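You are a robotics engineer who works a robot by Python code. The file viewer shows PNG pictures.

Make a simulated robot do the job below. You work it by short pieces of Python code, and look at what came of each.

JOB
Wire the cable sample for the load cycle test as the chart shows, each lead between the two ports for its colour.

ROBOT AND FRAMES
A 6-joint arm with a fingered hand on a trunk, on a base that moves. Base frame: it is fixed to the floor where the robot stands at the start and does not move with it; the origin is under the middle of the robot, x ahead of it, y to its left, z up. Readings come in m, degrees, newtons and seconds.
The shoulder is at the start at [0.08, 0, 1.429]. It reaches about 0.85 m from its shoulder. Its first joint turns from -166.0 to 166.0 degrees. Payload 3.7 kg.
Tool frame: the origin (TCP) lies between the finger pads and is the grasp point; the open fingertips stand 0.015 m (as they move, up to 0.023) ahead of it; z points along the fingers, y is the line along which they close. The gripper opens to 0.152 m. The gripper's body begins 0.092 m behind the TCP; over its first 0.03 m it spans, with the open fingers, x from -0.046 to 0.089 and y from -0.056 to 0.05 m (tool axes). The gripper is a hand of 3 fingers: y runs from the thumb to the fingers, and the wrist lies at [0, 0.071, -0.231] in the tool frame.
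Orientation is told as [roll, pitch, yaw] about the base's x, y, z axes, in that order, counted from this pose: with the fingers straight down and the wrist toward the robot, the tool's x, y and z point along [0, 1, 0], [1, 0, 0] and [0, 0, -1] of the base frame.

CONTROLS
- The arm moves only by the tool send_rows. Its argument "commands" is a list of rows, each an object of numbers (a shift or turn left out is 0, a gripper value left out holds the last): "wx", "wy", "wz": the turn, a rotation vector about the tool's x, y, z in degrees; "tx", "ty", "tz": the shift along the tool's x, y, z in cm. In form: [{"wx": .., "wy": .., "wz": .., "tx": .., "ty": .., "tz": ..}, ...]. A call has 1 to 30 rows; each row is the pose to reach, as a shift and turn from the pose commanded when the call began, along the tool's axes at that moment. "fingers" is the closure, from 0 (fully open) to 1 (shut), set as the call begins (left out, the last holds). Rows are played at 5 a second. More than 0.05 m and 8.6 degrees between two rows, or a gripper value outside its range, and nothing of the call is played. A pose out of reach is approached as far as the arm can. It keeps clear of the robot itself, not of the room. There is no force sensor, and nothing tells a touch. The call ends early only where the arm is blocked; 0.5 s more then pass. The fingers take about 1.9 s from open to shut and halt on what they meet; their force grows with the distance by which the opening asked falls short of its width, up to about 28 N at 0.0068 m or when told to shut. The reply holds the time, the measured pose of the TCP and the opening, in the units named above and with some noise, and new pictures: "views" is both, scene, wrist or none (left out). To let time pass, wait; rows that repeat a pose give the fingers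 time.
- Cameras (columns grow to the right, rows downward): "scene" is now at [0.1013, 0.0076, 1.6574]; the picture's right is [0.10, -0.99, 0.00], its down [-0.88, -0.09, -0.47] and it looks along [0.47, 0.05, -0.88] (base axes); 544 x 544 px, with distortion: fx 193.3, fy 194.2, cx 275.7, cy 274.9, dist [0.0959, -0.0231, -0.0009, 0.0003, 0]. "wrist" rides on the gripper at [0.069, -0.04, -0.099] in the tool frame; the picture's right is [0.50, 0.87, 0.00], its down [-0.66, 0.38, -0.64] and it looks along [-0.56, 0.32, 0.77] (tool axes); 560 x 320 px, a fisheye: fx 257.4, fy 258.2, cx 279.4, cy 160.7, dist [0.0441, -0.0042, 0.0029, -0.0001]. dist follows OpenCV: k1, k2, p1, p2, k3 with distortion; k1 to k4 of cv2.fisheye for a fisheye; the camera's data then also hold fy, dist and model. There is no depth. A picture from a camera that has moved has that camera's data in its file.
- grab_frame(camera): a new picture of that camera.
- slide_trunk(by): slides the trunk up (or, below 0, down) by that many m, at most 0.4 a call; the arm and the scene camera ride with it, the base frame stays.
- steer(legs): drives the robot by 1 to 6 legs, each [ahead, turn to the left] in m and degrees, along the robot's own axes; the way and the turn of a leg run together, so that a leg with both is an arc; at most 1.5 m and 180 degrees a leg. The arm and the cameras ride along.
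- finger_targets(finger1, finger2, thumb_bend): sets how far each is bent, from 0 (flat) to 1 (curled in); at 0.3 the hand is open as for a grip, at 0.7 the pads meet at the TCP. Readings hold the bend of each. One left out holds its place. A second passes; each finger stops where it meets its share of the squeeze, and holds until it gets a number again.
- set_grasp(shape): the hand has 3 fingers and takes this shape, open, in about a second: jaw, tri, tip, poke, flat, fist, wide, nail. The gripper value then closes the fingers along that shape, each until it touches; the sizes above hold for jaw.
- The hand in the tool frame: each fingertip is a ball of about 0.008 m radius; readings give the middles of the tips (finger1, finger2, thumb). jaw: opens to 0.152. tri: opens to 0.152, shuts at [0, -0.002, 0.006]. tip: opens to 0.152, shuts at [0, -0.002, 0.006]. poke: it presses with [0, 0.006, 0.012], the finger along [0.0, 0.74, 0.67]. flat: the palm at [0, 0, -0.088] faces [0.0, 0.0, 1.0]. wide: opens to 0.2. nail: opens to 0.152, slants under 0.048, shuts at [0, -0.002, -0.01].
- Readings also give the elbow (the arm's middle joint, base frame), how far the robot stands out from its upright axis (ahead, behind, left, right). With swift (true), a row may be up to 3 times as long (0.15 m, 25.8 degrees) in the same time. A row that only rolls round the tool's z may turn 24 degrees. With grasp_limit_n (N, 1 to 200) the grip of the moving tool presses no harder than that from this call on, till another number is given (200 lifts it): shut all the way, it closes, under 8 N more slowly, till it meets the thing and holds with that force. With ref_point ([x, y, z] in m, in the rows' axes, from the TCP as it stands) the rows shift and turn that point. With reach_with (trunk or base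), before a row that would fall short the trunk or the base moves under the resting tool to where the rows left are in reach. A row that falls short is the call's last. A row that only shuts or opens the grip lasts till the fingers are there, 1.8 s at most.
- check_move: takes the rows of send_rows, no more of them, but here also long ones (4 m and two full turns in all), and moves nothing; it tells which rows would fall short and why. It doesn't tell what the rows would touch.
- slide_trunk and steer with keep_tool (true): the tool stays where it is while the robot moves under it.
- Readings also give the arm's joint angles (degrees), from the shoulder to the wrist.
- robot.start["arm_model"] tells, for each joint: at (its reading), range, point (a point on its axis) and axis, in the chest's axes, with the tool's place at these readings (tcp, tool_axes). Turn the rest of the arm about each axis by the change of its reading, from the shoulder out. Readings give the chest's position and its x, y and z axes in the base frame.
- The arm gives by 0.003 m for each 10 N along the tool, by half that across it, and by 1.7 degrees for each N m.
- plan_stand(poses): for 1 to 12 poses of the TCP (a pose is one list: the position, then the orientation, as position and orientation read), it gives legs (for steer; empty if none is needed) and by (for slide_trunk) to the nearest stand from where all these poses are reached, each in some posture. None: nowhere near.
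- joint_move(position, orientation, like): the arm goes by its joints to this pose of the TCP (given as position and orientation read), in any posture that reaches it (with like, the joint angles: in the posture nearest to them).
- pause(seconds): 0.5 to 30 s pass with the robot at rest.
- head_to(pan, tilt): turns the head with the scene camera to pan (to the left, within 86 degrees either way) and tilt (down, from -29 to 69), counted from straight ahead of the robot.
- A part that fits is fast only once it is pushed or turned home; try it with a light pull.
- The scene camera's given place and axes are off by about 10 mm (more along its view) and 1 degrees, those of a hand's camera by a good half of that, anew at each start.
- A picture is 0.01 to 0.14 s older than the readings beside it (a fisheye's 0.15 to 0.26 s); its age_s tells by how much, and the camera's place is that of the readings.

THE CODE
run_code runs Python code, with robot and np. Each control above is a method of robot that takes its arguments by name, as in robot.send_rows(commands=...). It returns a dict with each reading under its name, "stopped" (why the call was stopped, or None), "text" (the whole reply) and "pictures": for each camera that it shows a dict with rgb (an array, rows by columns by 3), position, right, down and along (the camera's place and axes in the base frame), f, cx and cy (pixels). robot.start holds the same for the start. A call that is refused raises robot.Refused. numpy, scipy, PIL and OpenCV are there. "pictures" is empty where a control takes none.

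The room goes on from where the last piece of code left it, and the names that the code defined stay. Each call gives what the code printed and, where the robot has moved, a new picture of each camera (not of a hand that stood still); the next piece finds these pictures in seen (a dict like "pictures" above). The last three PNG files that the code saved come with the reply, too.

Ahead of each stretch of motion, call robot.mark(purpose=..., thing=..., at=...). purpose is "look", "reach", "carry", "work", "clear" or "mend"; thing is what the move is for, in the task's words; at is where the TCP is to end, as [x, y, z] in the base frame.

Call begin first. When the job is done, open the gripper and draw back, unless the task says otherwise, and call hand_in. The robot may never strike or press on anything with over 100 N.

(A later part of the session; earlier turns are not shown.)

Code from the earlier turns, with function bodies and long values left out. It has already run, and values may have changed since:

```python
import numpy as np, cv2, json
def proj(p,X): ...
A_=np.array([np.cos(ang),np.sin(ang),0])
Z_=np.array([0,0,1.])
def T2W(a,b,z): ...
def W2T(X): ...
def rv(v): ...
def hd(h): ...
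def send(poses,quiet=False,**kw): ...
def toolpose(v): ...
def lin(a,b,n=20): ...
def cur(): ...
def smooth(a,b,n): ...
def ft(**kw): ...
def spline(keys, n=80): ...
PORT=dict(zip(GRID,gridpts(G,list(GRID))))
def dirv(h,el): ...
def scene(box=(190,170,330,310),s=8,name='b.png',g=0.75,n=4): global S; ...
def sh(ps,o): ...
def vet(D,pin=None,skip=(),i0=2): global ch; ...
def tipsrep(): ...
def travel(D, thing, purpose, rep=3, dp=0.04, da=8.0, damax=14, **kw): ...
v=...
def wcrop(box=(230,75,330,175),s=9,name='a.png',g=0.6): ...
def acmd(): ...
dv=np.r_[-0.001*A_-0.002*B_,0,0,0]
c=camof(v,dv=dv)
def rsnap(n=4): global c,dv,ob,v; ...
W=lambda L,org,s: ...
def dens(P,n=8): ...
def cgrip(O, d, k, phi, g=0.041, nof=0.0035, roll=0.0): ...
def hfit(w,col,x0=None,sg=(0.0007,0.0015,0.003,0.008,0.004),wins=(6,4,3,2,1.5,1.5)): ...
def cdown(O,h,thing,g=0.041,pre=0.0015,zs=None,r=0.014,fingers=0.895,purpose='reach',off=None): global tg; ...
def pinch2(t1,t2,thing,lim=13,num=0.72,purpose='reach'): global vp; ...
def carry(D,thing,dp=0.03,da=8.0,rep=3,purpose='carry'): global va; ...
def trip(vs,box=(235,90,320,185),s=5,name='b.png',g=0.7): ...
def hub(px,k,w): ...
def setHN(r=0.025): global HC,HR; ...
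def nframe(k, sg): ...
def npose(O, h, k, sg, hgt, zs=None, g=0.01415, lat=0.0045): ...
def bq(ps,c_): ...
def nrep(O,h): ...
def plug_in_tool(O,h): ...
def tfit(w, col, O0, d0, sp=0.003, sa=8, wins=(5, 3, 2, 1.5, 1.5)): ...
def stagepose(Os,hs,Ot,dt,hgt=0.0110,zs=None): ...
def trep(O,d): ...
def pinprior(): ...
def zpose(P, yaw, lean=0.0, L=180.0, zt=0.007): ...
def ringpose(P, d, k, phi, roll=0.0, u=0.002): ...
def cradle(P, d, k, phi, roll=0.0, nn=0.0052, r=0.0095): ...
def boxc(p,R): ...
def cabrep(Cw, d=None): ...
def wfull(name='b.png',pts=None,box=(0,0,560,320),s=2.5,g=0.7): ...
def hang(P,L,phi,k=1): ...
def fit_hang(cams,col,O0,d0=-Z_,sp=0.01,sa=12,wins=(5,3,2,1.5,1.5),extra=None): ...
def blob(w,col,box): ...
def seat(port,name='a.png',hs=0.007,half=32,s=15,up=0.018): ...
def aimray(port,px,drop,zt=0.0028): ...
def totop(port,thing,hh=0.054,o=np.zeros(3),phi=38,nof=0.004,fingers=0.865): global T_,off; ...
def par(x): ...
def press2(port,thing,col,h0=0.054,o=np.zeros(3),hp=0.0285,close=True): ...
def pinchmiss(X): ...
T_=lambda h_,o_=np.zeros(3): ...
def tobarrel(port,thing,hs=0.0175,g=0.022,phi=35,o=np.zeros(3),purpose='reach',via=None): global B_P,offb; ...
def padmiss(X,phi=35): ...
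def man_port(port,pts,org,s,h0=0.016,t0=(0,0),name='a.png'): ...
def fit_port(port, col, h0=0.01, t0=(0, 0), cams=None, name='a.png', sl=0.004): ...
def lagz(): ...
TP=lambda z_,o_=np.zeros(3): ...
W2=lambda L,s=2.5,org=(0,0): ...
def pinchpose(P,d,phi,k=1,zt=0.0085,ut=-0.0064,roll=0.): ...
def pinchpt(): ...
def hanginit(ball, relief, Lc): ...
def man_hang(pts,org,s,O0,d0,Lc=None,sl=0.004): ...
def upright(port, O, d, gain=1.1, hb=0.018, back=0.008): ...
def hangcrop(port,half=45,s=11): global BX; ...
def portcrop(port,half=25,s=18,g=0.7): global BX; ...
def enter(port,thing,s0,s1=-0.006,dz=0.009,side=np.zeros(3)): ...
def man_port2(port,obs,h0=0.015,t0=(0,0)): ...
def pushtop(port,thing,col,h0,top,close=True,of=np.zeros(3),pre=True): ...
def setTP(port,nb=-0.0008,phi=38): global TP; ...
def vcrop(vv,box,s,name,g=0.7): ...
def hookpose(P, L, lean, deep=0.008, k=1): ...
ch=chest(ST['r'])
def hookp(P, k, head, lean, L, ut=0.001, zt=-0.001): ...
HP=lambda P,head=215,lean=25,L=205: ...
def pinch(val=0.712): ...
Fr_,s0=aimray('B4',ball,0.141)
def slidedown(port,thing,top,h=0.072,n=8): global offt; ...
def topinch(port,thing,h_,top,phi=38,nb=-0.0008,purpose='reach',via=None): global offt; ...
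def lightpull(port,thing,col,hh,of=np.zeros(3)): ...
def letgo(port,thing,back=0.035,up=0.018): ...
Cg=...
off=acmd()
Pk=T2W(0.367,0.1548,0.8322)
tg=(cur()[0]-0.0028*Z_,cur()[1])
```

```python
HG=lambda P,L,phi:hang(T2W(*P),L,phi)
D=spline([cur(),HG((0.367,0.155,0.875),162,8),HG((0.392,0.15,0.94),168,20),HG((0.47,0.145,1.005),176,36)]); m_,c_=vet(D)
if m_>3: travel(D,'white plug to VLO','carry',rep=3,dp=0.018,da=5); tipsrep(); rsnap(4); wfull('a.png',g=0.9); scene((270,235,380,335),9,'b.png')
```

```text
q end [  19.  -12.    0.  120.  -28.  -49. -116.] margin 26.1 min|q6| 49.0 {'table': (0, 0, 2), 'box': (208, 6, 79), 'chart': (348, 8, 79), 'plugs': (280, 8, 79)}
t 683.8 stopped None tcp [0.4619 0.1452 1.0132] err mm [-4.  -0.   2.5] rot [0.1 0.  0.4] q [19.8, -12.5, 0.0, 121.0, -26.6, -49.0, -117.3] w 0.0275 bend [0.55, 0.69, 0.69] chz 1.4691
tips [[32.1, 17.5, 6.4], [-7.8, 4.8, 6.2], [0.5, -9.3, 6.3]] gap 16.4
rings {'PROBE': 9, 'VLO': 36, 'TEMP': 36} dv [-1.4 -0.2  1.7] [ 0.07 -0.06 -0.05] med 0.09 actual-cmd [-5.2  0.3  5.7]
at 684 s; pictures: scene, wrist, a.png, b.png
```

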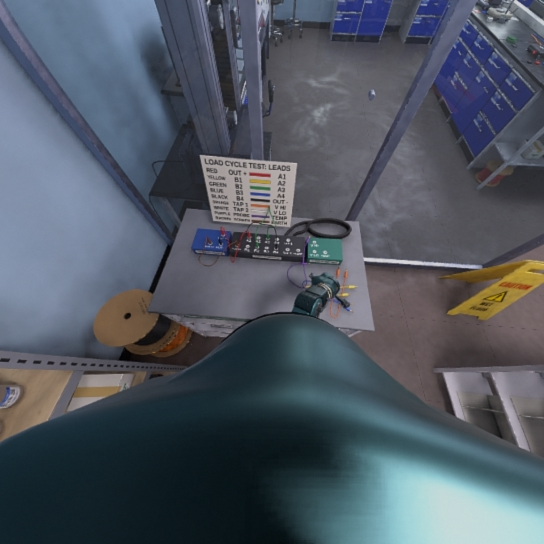

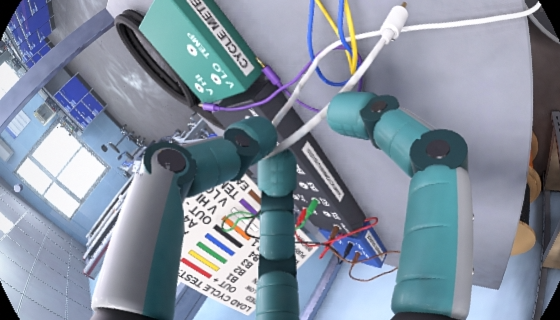

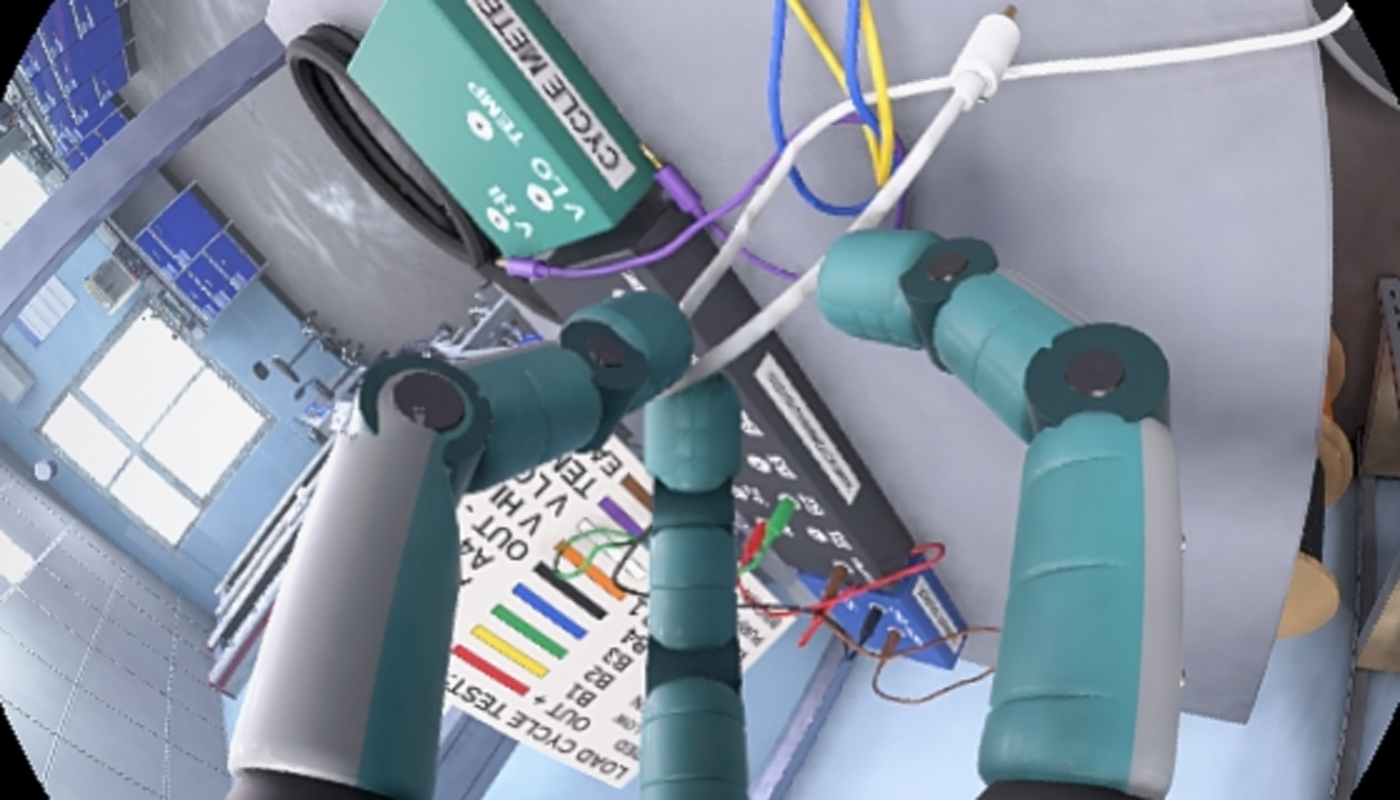

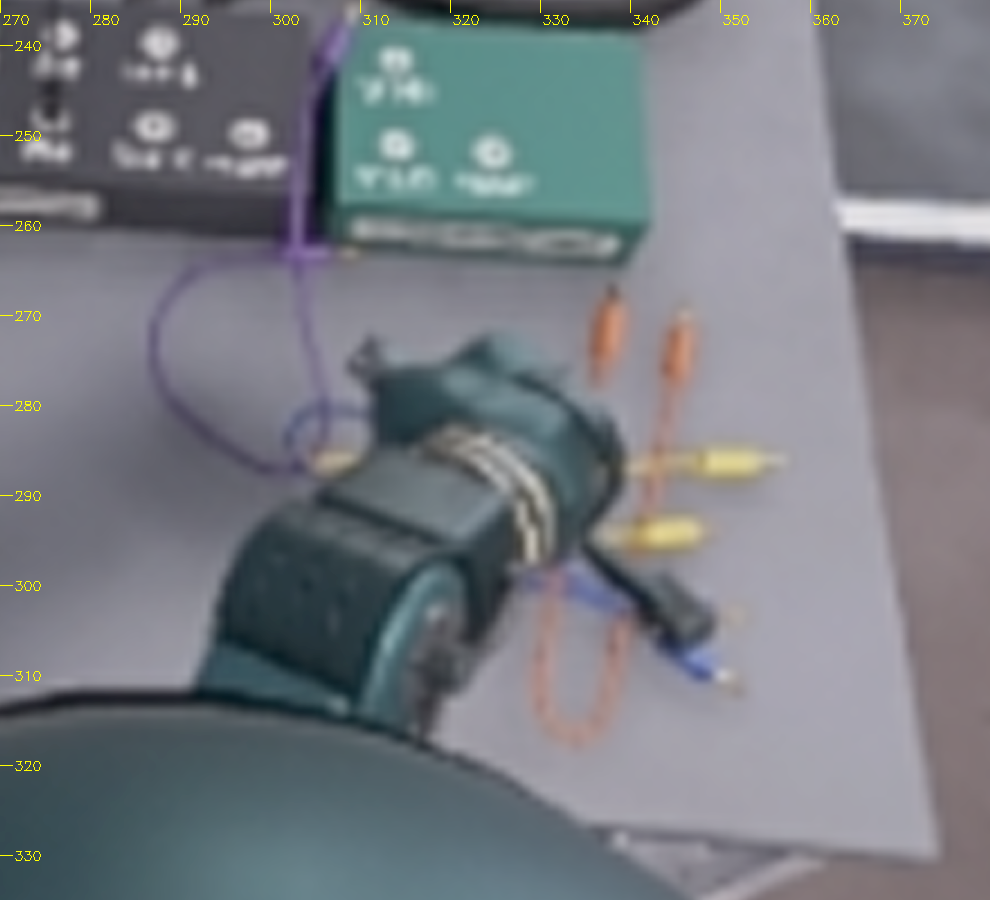

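```python
hg=hang(PORT['VLO']+0.178*Z_-0.002*A_,192,52)
D=spline([cur(),HG((0.57,0.142,1.045),185,46),hg]); m_,c_=vet(D)
if m_>3: travel(D,'white plug to VLO','carry',rep=6,dp=0.018,da=5); tipsrep(); rsnap(4); wfull('a.png',g=0.9); scene((270,225,380,325),9,'b.png')
```

```text
q end [  20.   20.    0.   80.   -9.  -23. -127.] margin 27.1 min|q6| 23.0 {'table': (165, 0, 2), 'box': (147, 2, 70), 'chart': (155, 8, 79), 'plugs': (219, 6, 70)}
t 688.5 stopped None tcp [0.6896 0.1364 1.0571] err mm [-4.1 -0.2  1.8] rot [-0.  -0.2 -0. ] q [19.7, 18.7, 0.0, 81.8, -7.8, -23.3, -127.7] w 0.0276 bend [0.55, 0.69, 0.69] chz 1.4691
tips [[32.0, 19.5, 5.6], [-7.8, 4.8, 6.2], [0.5, -9.3, 6.3]] gap 16.4
rings {'TAP2': 28, 'PROBE': 36, 'VLO': 7, 'VHI': 12} dv [-0.5 -1.6 -0.2] [0.1  0.01 0.09] med 0.11 actual-cmd [-3.3 -1.   4. ]
at 689 s; pictures: scene, wrist, a.png, b.png
```

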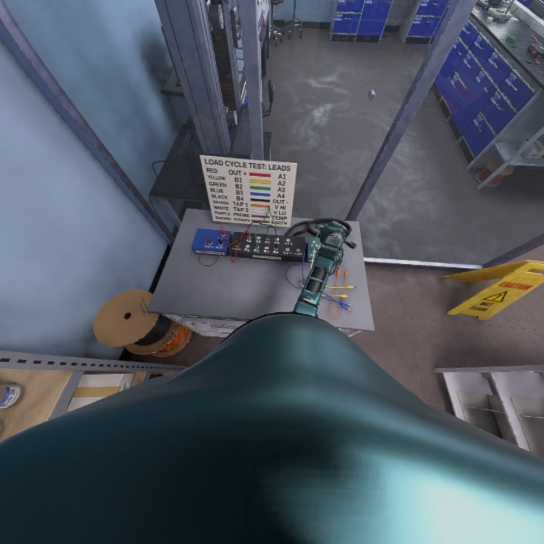

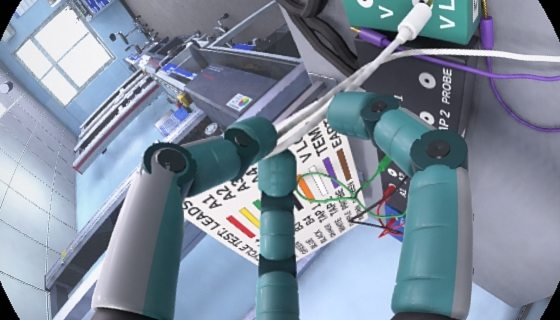

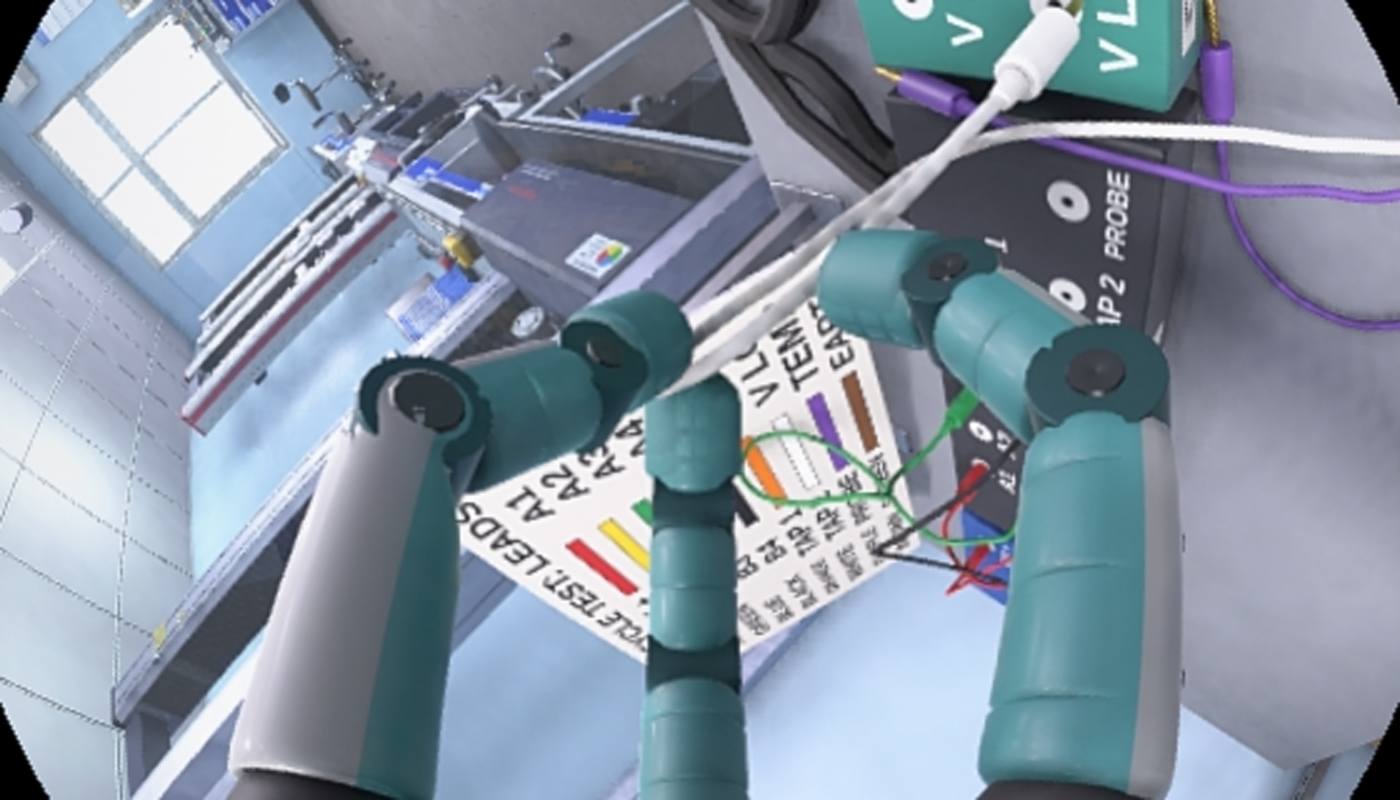

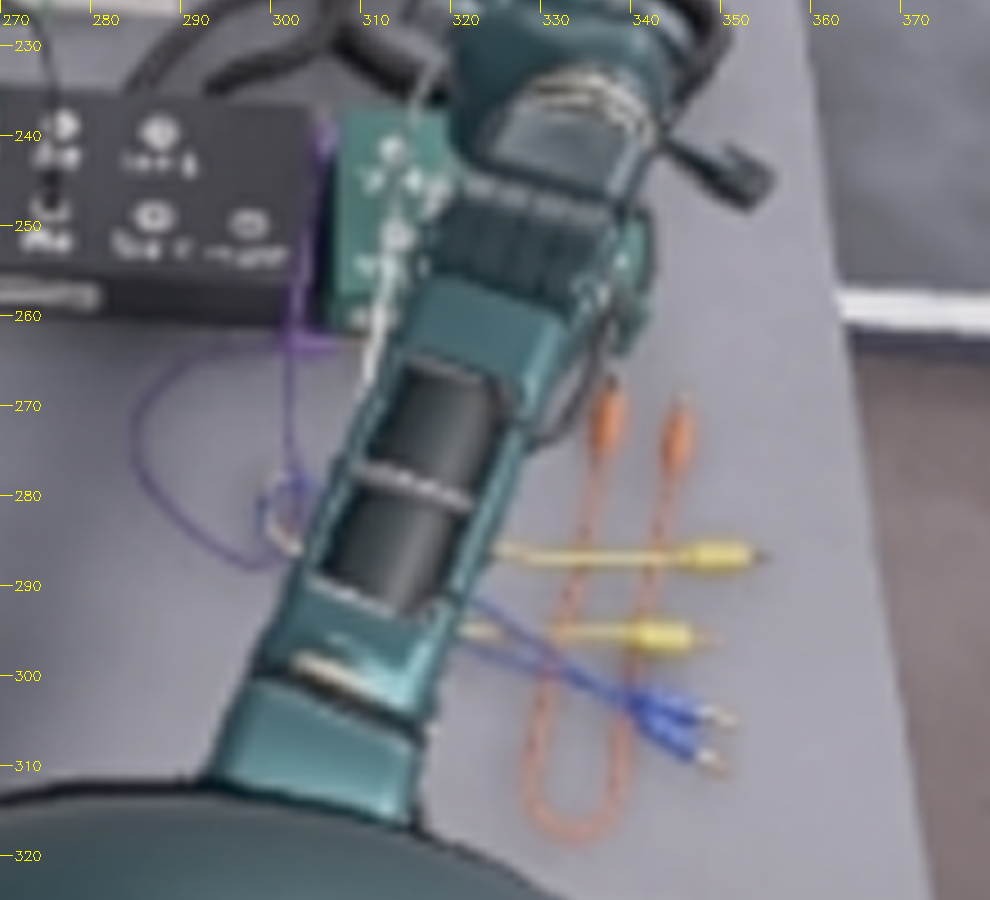

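```python
rsnap(4); BX=(375,0); wcrop((375,0,455,70),12,'a.png',1.5); print(proj(c,PORT['VLO']))
```

```text
rings {'TAP2': 28, 'PROBE': 36, 'VLO': 7, 'VHI': 12} dv [-0.5 -1.6 -0.2] [0.1  0.01 0.1 ] med 0.1 actual-cmd [-3.3 -1.   4. ]
[[421.6713   1.9904]]
at 689 s; pictures: a.png
```

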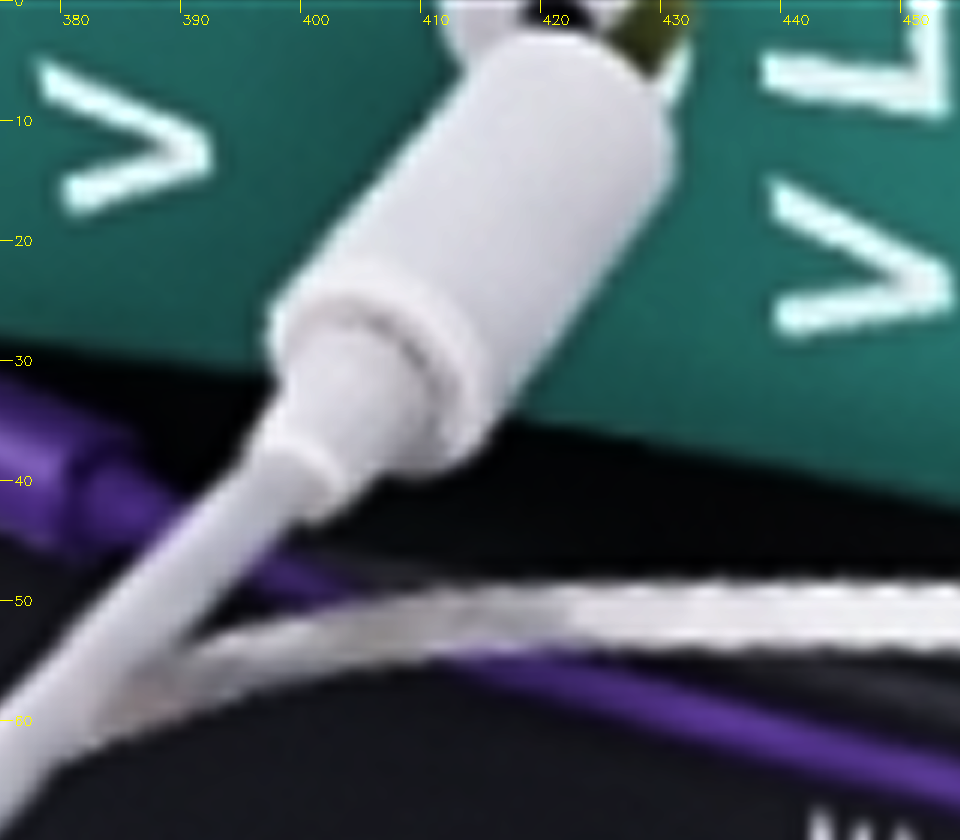

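```python
ball=W([(690,-22)],BX,12)[0]; rel=W([(293,478)],BX,12)[0]; O,d=hanginit(ball,rel,0.135); print(np.degrees(W2T(d)[:2]))
O,d=man_hang({'side':[(300,268),(380,175),(455,88),(510,408),(580,312),(650,220)],'front':[(540,32),(600,42),(650,85),(677,150)],'back':[(267,330),(290,285),(360,262),(440,305),(488,385),(480,445),(420,478)],'rel':[(245,455),(300,440),(345,490),(320,522)]},BX,12,O,d,0.135,sl=0.008)
for L,phi,rl in ((192,40,0),(192,40,8),(205,40,0),(180,40,0)):
    ps=hang(PORT['VLO']+0.165*Z_,L,phi); ps=(ps[0],rv(np.radians(rl)*hd(L))@ps[1]); p_=ps[1].T@(PORT['VLO']-ps[0]); pw,Rw=toolpose(v); print(L,phi,rl,proj(c,pw+dv[:3]+Rw@p_).round(),bq(ps,ch))
```

```text
len 55.9 (54.3)
[ 0.4505 -4.6116]
manfit [ 3.6  1.6 -2.   1.2  2.1] sd [0.8 0.3 1.4 0.8 1. ] rms 0.27
O [0.6784 0.1223 0.9243] from pinch [-0.0222 -0.0155 -0.1339] 0.1366 tilt [ 1.1 -3.4]
192 40 0 [[383.  14.]] (42, [78, -36, -130])
192 40 8 [[391.  39.]] (46, [79, -32, -126])
205 40 0 [[383.  14.]] (11, [73, -35, -161])
180 40 0 [[383.  14.]] (66, [78, -43, -106])
at 689 s; pictures: a.png
```

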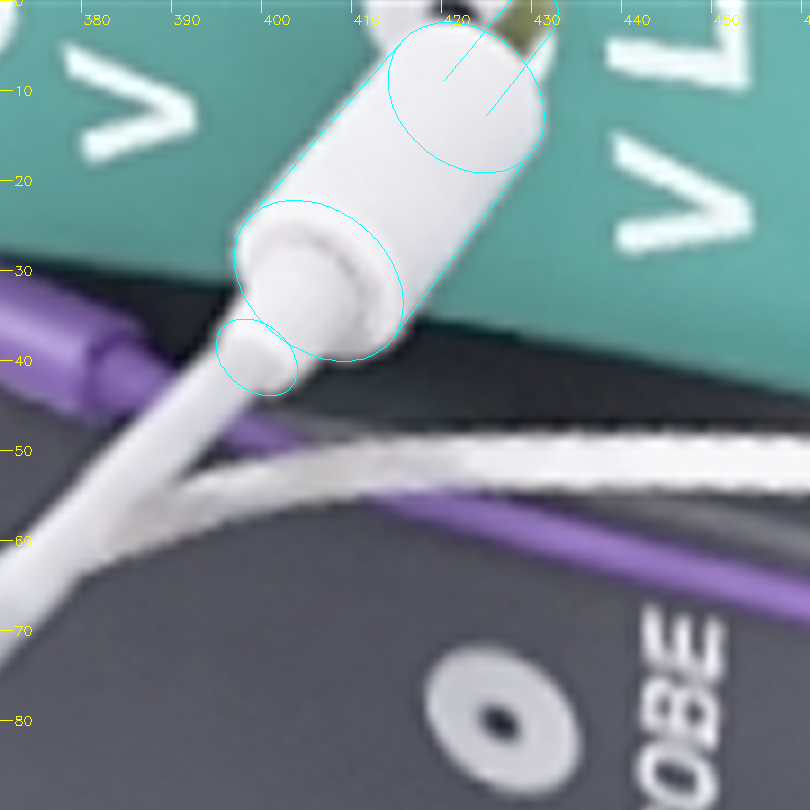

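```python
def turnabout(w,shift):
    Pp=pinchpt(); pc,Rc=v['cmd']; pt=Rc.T@(Pp-acmd()-pc); Rn=rv(w)@Rc; return Pp-acmd()+shift-Rn@pt,Rn
tg=turnabout(np.radians(12)*hd(192),T2W(0.016,-0.008,-0.009)); vet(lin(cur(),tg,8))
robot.mark(purpose='carry',thing='white plug to VLO',at=tg[0].tolist()); send(smooth(cur(),tg,6)+[tg]*6); rsnap(4); BX=(370,0); wcrop((370,0,455,80),11,'a.png',1.4)
```

```text
q end [  17.   21.    0.   73.  -38.  -12. -108.] margin 45.0 min|q6| 12.0 {'table': (191, 2, 7), 'box': (138, 2, 7), 'chart': (147, 8, 7), 'plugs': (212, 8, 7)}
t 691.0 stopped None tcp [0.7055 0.1294 1.0485] err mm [-4.1  0.5  2.2] rot [0.1 0.2 0.1] q [17.4, 20.0, 0.0, 74.8, -33.0, -12.7, -112.4] w 0.0276 bend [0.55, 0.69, 0.69] chz 1.4691
rings {'VLO': 36, 'TEMP': 8, 'A4': 36, 'TAP1': 11, 'VHI': 36} dv [0.1 0.3 0.3] [0.15 0.06 0.26] med 0.13 actual-cmd [-2.9  0.2  3.3]
at 691 s; pictures: scene, wrist, a.png
```

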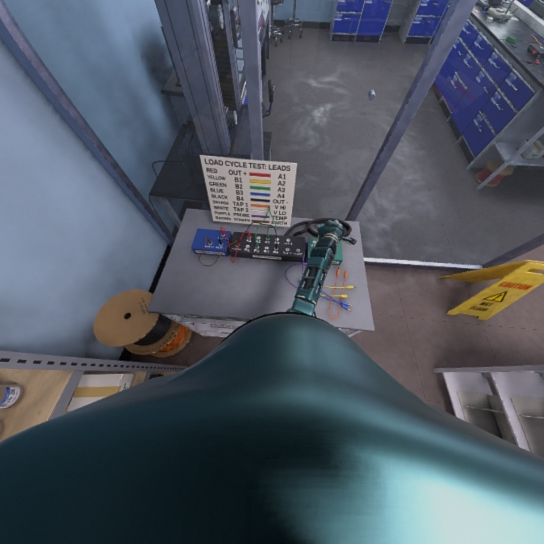

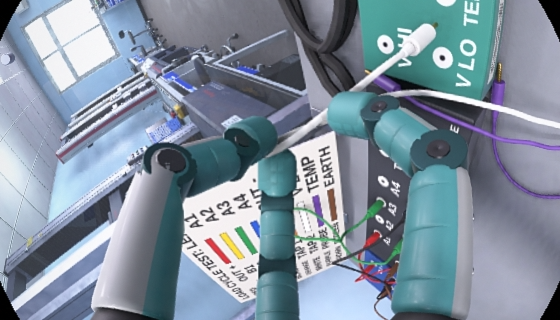

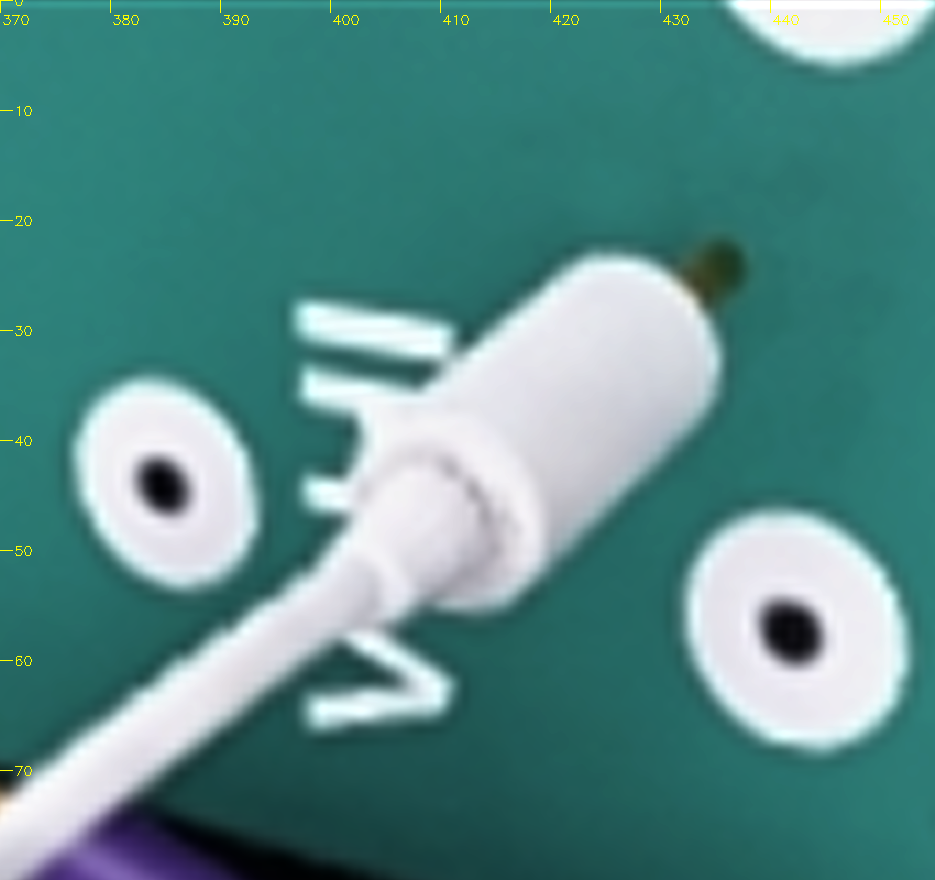

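```python
ball=W([(718,268)],BX,11)[0]; rel=W([(365,590)],BX,11)[0]; O,d=hanginit(ball,rel,0.136); print(np.degrees(W2T(d)[:2]))
O,d=man_hang({'side':[(430,383),(500,323),(560,272),(560,558),(630,488),(690,428)],'front':[(615,252),(670,270),(708,315),(722,360)],'back':[(350,490),(385,420),(450,412),(520,465),(545,530),(520,595),(470,613)],'apex':[(725,240),(745,268)]},BX,11,O,d,0.136,sl=0.004)
drop=pinchpt()[2]-(O+0.016*d)[2]; print(drop)
def lineup(port,thing,ball,drop,s=0.012):
    global Fr_,s0
    Fr_,s0=aimray(port,ball,drop); robot.mark(purpose='carry',thing=thing+' to '+port,at=Fr_(s)[0].tolist()); send(smooth(cur(),Fr_(s),6)+[Fr_(s)]*6); rsnap(4); portcrop(port,g=1.0)
if np.hypot(*np.degrees(d[:2]))<9: lineup('VLO','white plug',ball,drop)
```

```text
len 56.1 (54.3)
[ 3.0006 -5.1061]
manfit [ 0.2 -0.   0.1 -1.1 -1. ] sd [0.8 0.2 1.6 0.7 0.8] rms 0.08
O [0.6978 0.1034 0.9163] from pinch [-0.0192 -0.0276 -0.1321] 0.1363 tilt [ 2.4 -5.7]
0.14800285225367638
ball rel port [ -1.4 -35.   24.3] off the line [-8.9 27.4  4.4] ray [ 0.36  0.26 -0.9 ] s0 28.9
t 693.5 stopped None tcp [0.7032 0.1609 1.0374] err mm [-3.6  0.2  1.9] rot [0.1 0.2 0.1] q [13.3, 18.1, 0.0, 75.5, -49.6, -14.5, -95.6] w 0.0276 bend [0.55, 0.69, 0.69] chz 1.4691
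rings {'B3': 6, 'PROBE': 36, 'VLO': 28, 'A3': 26, 'A4': 36, 'VHI': 36} dv [ 0.4 -0.2  1. ] [ 0.38 -0.    0.29] med 0.12 actual-cmd [-2.6 -0.3  3.3]
(408, 1) port px [436.8  24. ]
at 694 s; pictures: scene, wrist, a.png
```

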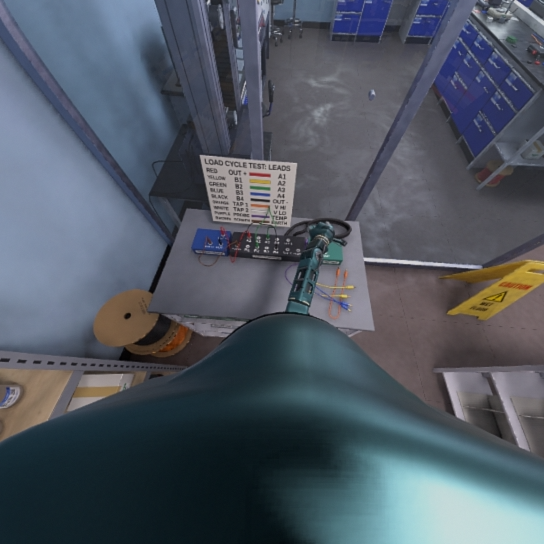

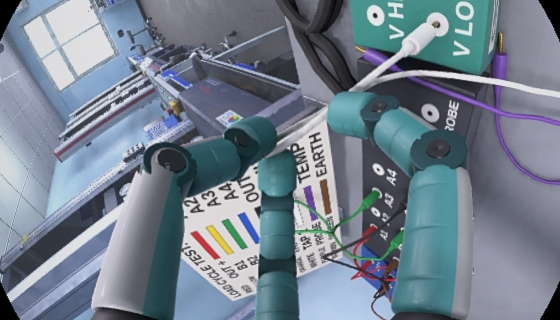

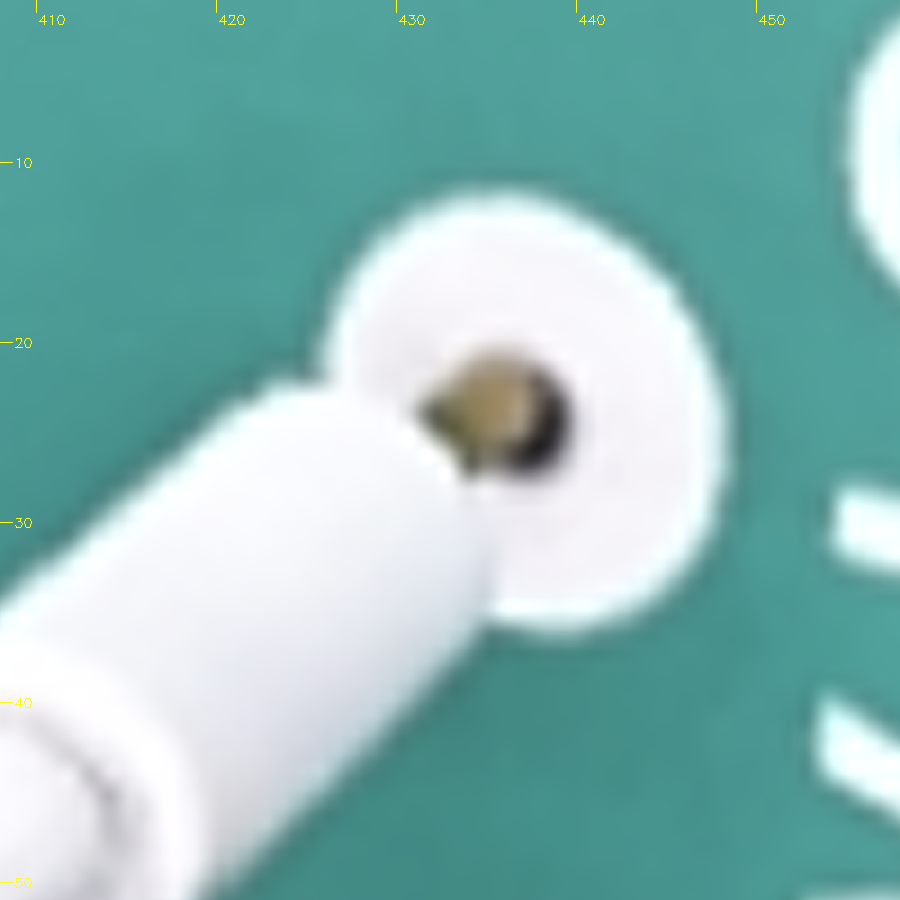

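```python
ball=W([(493,402)],BX,18)[0]; Fr_,s0=aimray('VLO',ball,drop); enter('VLO','white plug',s0,s1=-0.005,dz=0.007,side=T2W(0,-0.003,0)); portcrop('VLO',40,11,1.3)
```

```text
ball rel port [-4.2 -4.2 13.6] off the line [-0.2  1.   0.2] ray [ 0.36  0.26 -0.9 ] s0 12.3
t 696.4 stopped None tcp [0.7083 0.1626 1.0164] err mm [-4.  -0.3  2. ] rot [0.2 0.1 0.2] q [12.7, 19.4, 0.0, 68.7, -70.8, -12.2, -73.8] w 0.0275 bend [0.55, 0.69, 0.69] chz 1.4691
rings {'B2': 11, 'B3': 7, 'B4': 9, 'PROBE': 16, 'VLO': 26, 'A3': 26, 'A4': 36, 'TAP1': 17, 'VHI': 36} dv [-0.1 -1.8 -0.4] [ 0.2  -0.    0.15] med 0.12 actual-cmd [-3.2 -0.1  3.1]
(388, 0) port px [432.4  28.2]
(388, 0) port px [432.4  28.2]
at 697 s; pictures: scene, wrist, a.png
```

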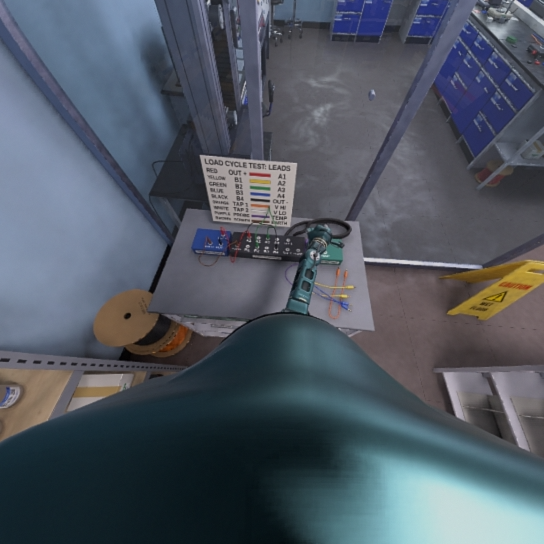

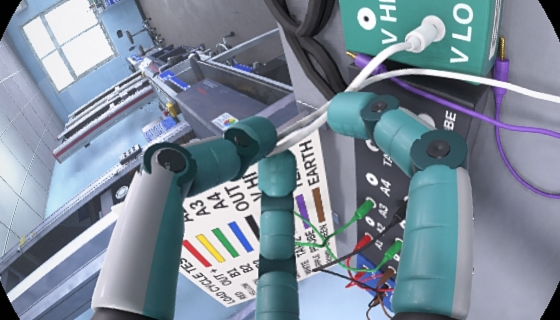

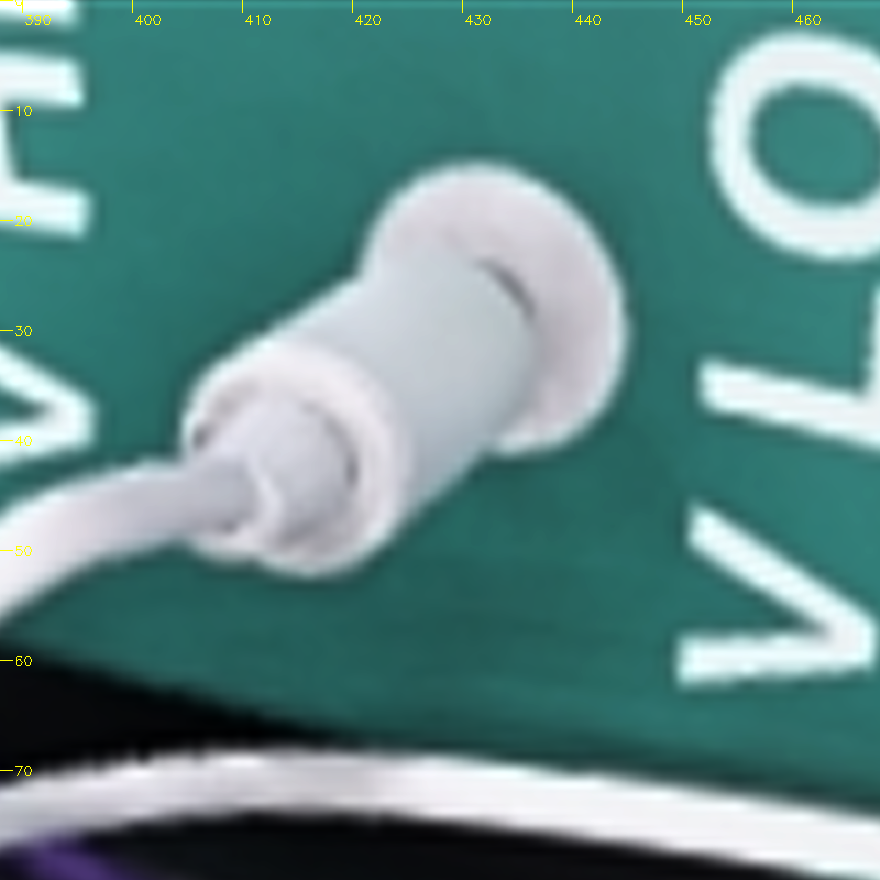

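```python
O,d=man_port('VLO',{'side':[(260,335),(320,298),(355,278),(405,520),(445,485),(485,450)],'front':[(480,262),(510,285),(535,330)],'back':[(183,430),(205,378),(290,342),(370,385),(408,465),(385,540),(320,575)],'rel':[(245,455),(278,505),(240,560)]},BX,11,h0=0.012); print(W2T(O-PORT['VLO']),np.degrees(W2T(d)[:2]), W2T(pinchpt()-PORT['VLO']))
```

```text
manfit [15.3 -7.7 -3.  -1.1 -0.2] sd [1.2 0.4 0.4 0.3 0.2] rms 0.4
[-0.0029 -0.0015  0.0151] [7.6892 2.9663] [0.0183 0.027  0.1433]
at 697 s; pictures: a.png
```

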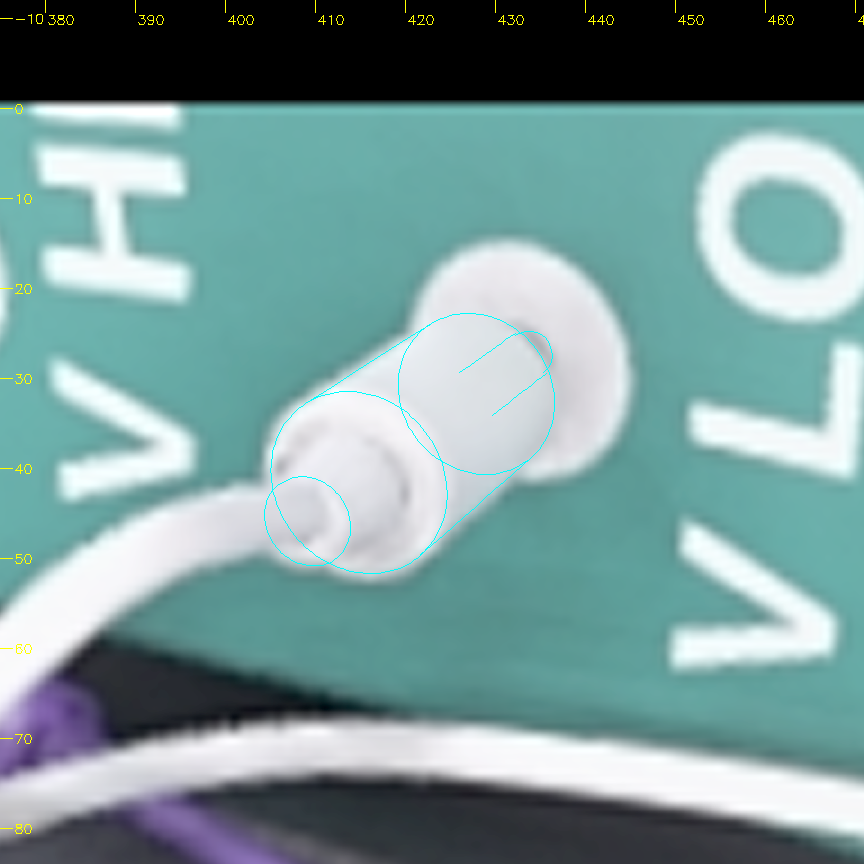

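```python
LL=187; print(bq(hang(PORT['VLO']+0.025*Z_,LL,38),ch)); slidedown('VLO','white plug',T2W(-0.002,0.003,0),h=0.085,n=9); portcrop('VLO',45,11,1.3)
```

```text
(30, [32, -14, -48])
q end [  15.   25.    0.   60.  -36.  -25. -104.] margin 58.2 min|q6| 12.0 {'table': (111, 0, 9), 'box': (58, 0, 9), 'chart': (129, 8, 2), 'plugs': (161, 8, 5)}
t 699.2 stopped None tcp [0.6868 0.14   0.9613] err mm [-4.3  0.6  1.2] rot [ 0.1 -0.2  0.4] q [15.3, 24.1, 0.0, 62.6, -33.5, -25.1, -107.1] w 0.0218 bend [0.65, 0.64, 0.64] chz 1.4691
rings {'B3': 7, 'B4': 12, 'TAP2': 11, 'VLO': 30, 'A3': 27, 'A4': 36, 'TAP1': 36, 'VHI': 36} dv [ 0.7 -1.   1.1] [ 0.26 -0.11  0.11] med 0.14 actual-cmd [-2.9 -0.7  3.9]
(283, 19) port px [333.2  57.7]
(283, 19) port px [333.2  57.7]
at 699 s; pictures: scene, wrist, a.png
```

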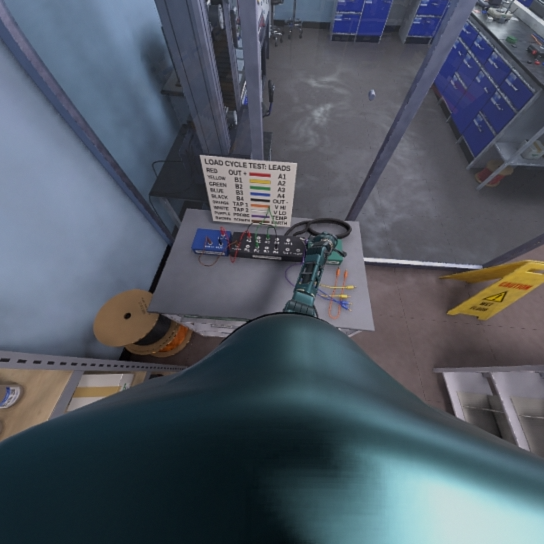

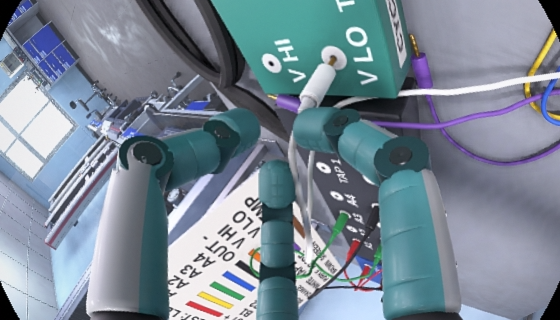

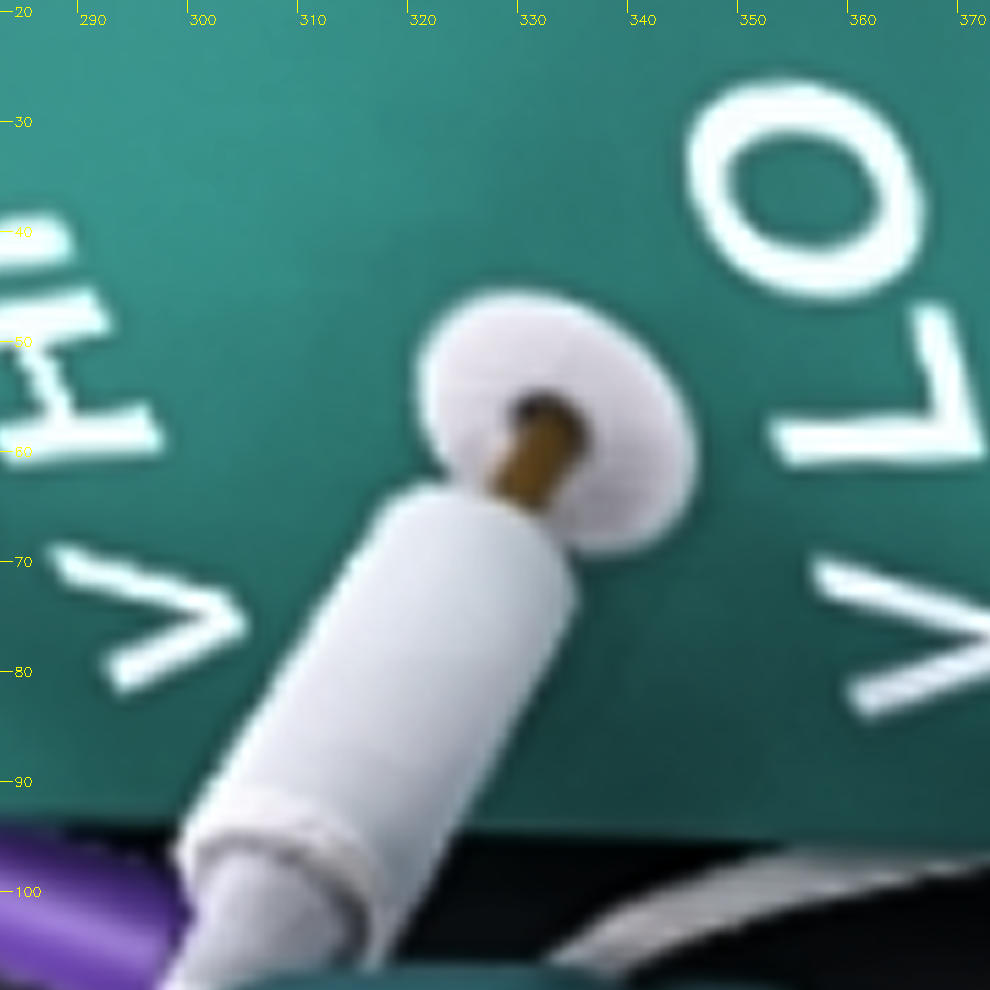

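```python
O,d=man_port('VLO',{'side':[(205,795),(275,688),(345,575),(405,925),(470,808),(535,690)],'front':[(430,483),(490,495),(548,535),(578,595)],'back':[(175,850),(205,805),(270,790),(350,828),(392,900)]},BX,11,name='b.png'); Xr=O-0.0405*d; top=Xr-PORT['VLO']; h_=top[2]; top[2]=0; print(W2T(top),h_); wfull('a.png',box=(200,20,420,280),s=4,g=1.0)
```

```text
manfit [16.4 -4.7  2.1 -0.6  0.4] sd [0.7 0.6 0.6 0.4 0.3] rms 0.42
[-0.0054  0.0021  0.    ] 0.0566614189136605
at 699 s; pictures: b.png, a.png
```

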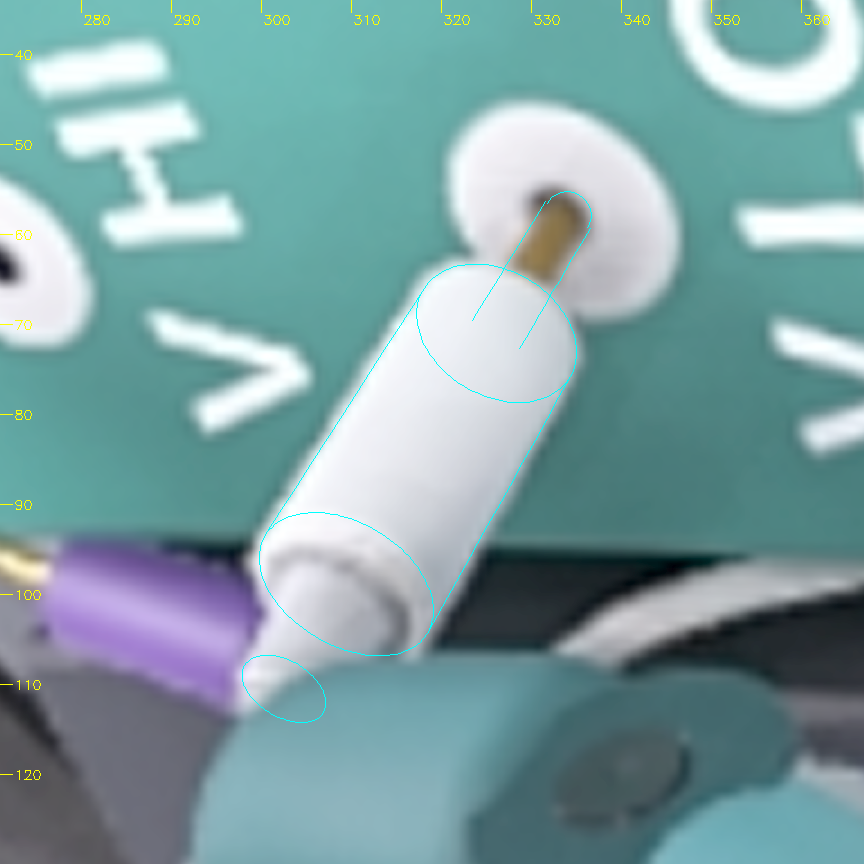

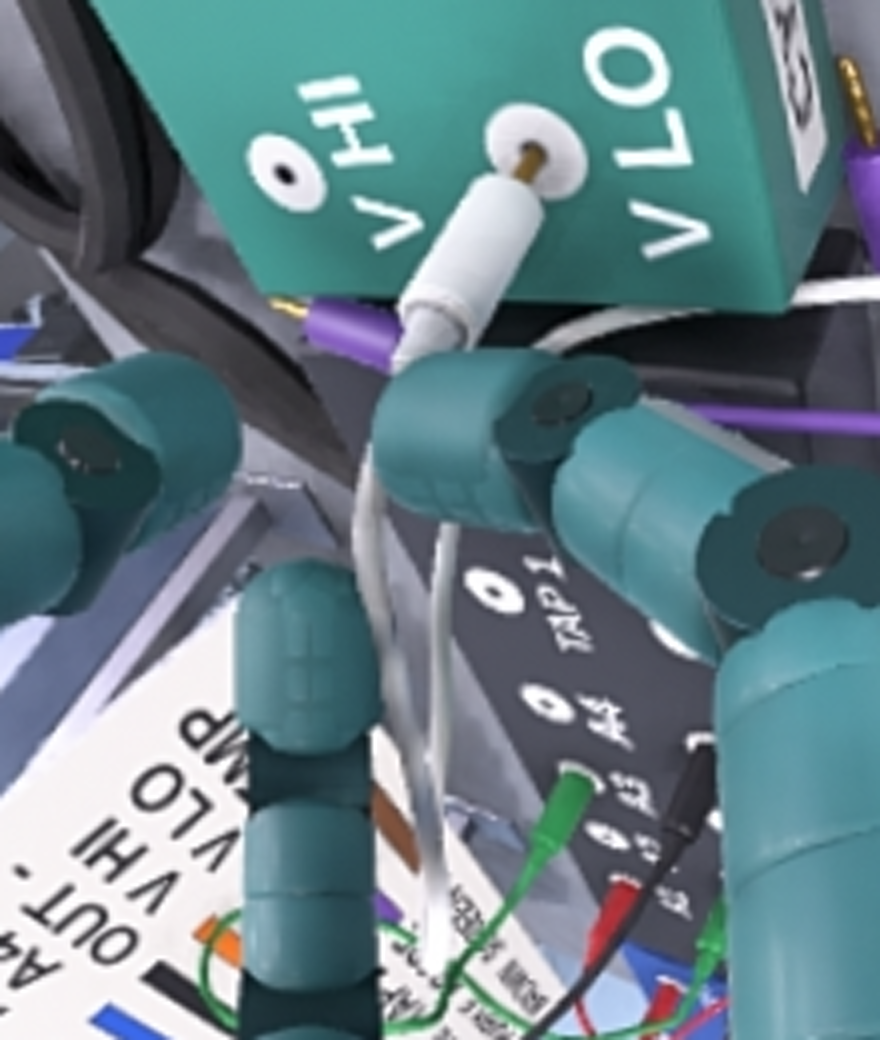

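```python
top=T2W(-0.0046,0.0027,0); h_=0.0555; topinch('VLO','white plug in VLO',h_,top); wcrop((240,70,340,170),10,'a.png',1.2)
```

```text
q end [ 15.  31.   0.  39. -73. -15. -65.] margin 37.0 min|q6| 15.0 {'table': (60, 0, 80), 'box': (7, 0, 80), 'chart': (150, 8, 0), 'plugs': (146, 10, 80)}
t 700.5 stopped None tcp [0.6857 0.1395 0.9331] err mm [-1.7 -0.1  2.5] rot [ 0.1 -0.2  0.4] q [15.4, 25.3, 0.0, 54.1, -44.7, -19.4, -95.0] w 0.0218 bend [0.65, 0.64, 0.64] chz 1.4691
rings {'B2': 11, 'B3': 26, 'B4': 28, 'TAP2': 36, 'PROBE': 20, 'VLO': 33, 'TEMP': 16, 'A3': 27, 'A4': 36, 'TAP1': 36, 'VHI': 36} dv [ 1.8 -1.7 -0.5] [0.28 0.03 0.21] med 0.16 actual-cmd [-0.9 -0.8  5. ]
offset error [ 2.  -0.2  3. ]
point from the pads (side,n,down) mm [-0.3  1.1  3. ] px of pads [266.9 152.1] px of point [271.7 148.4]
at 701 s; pictures: scene, wrist, a.png
```

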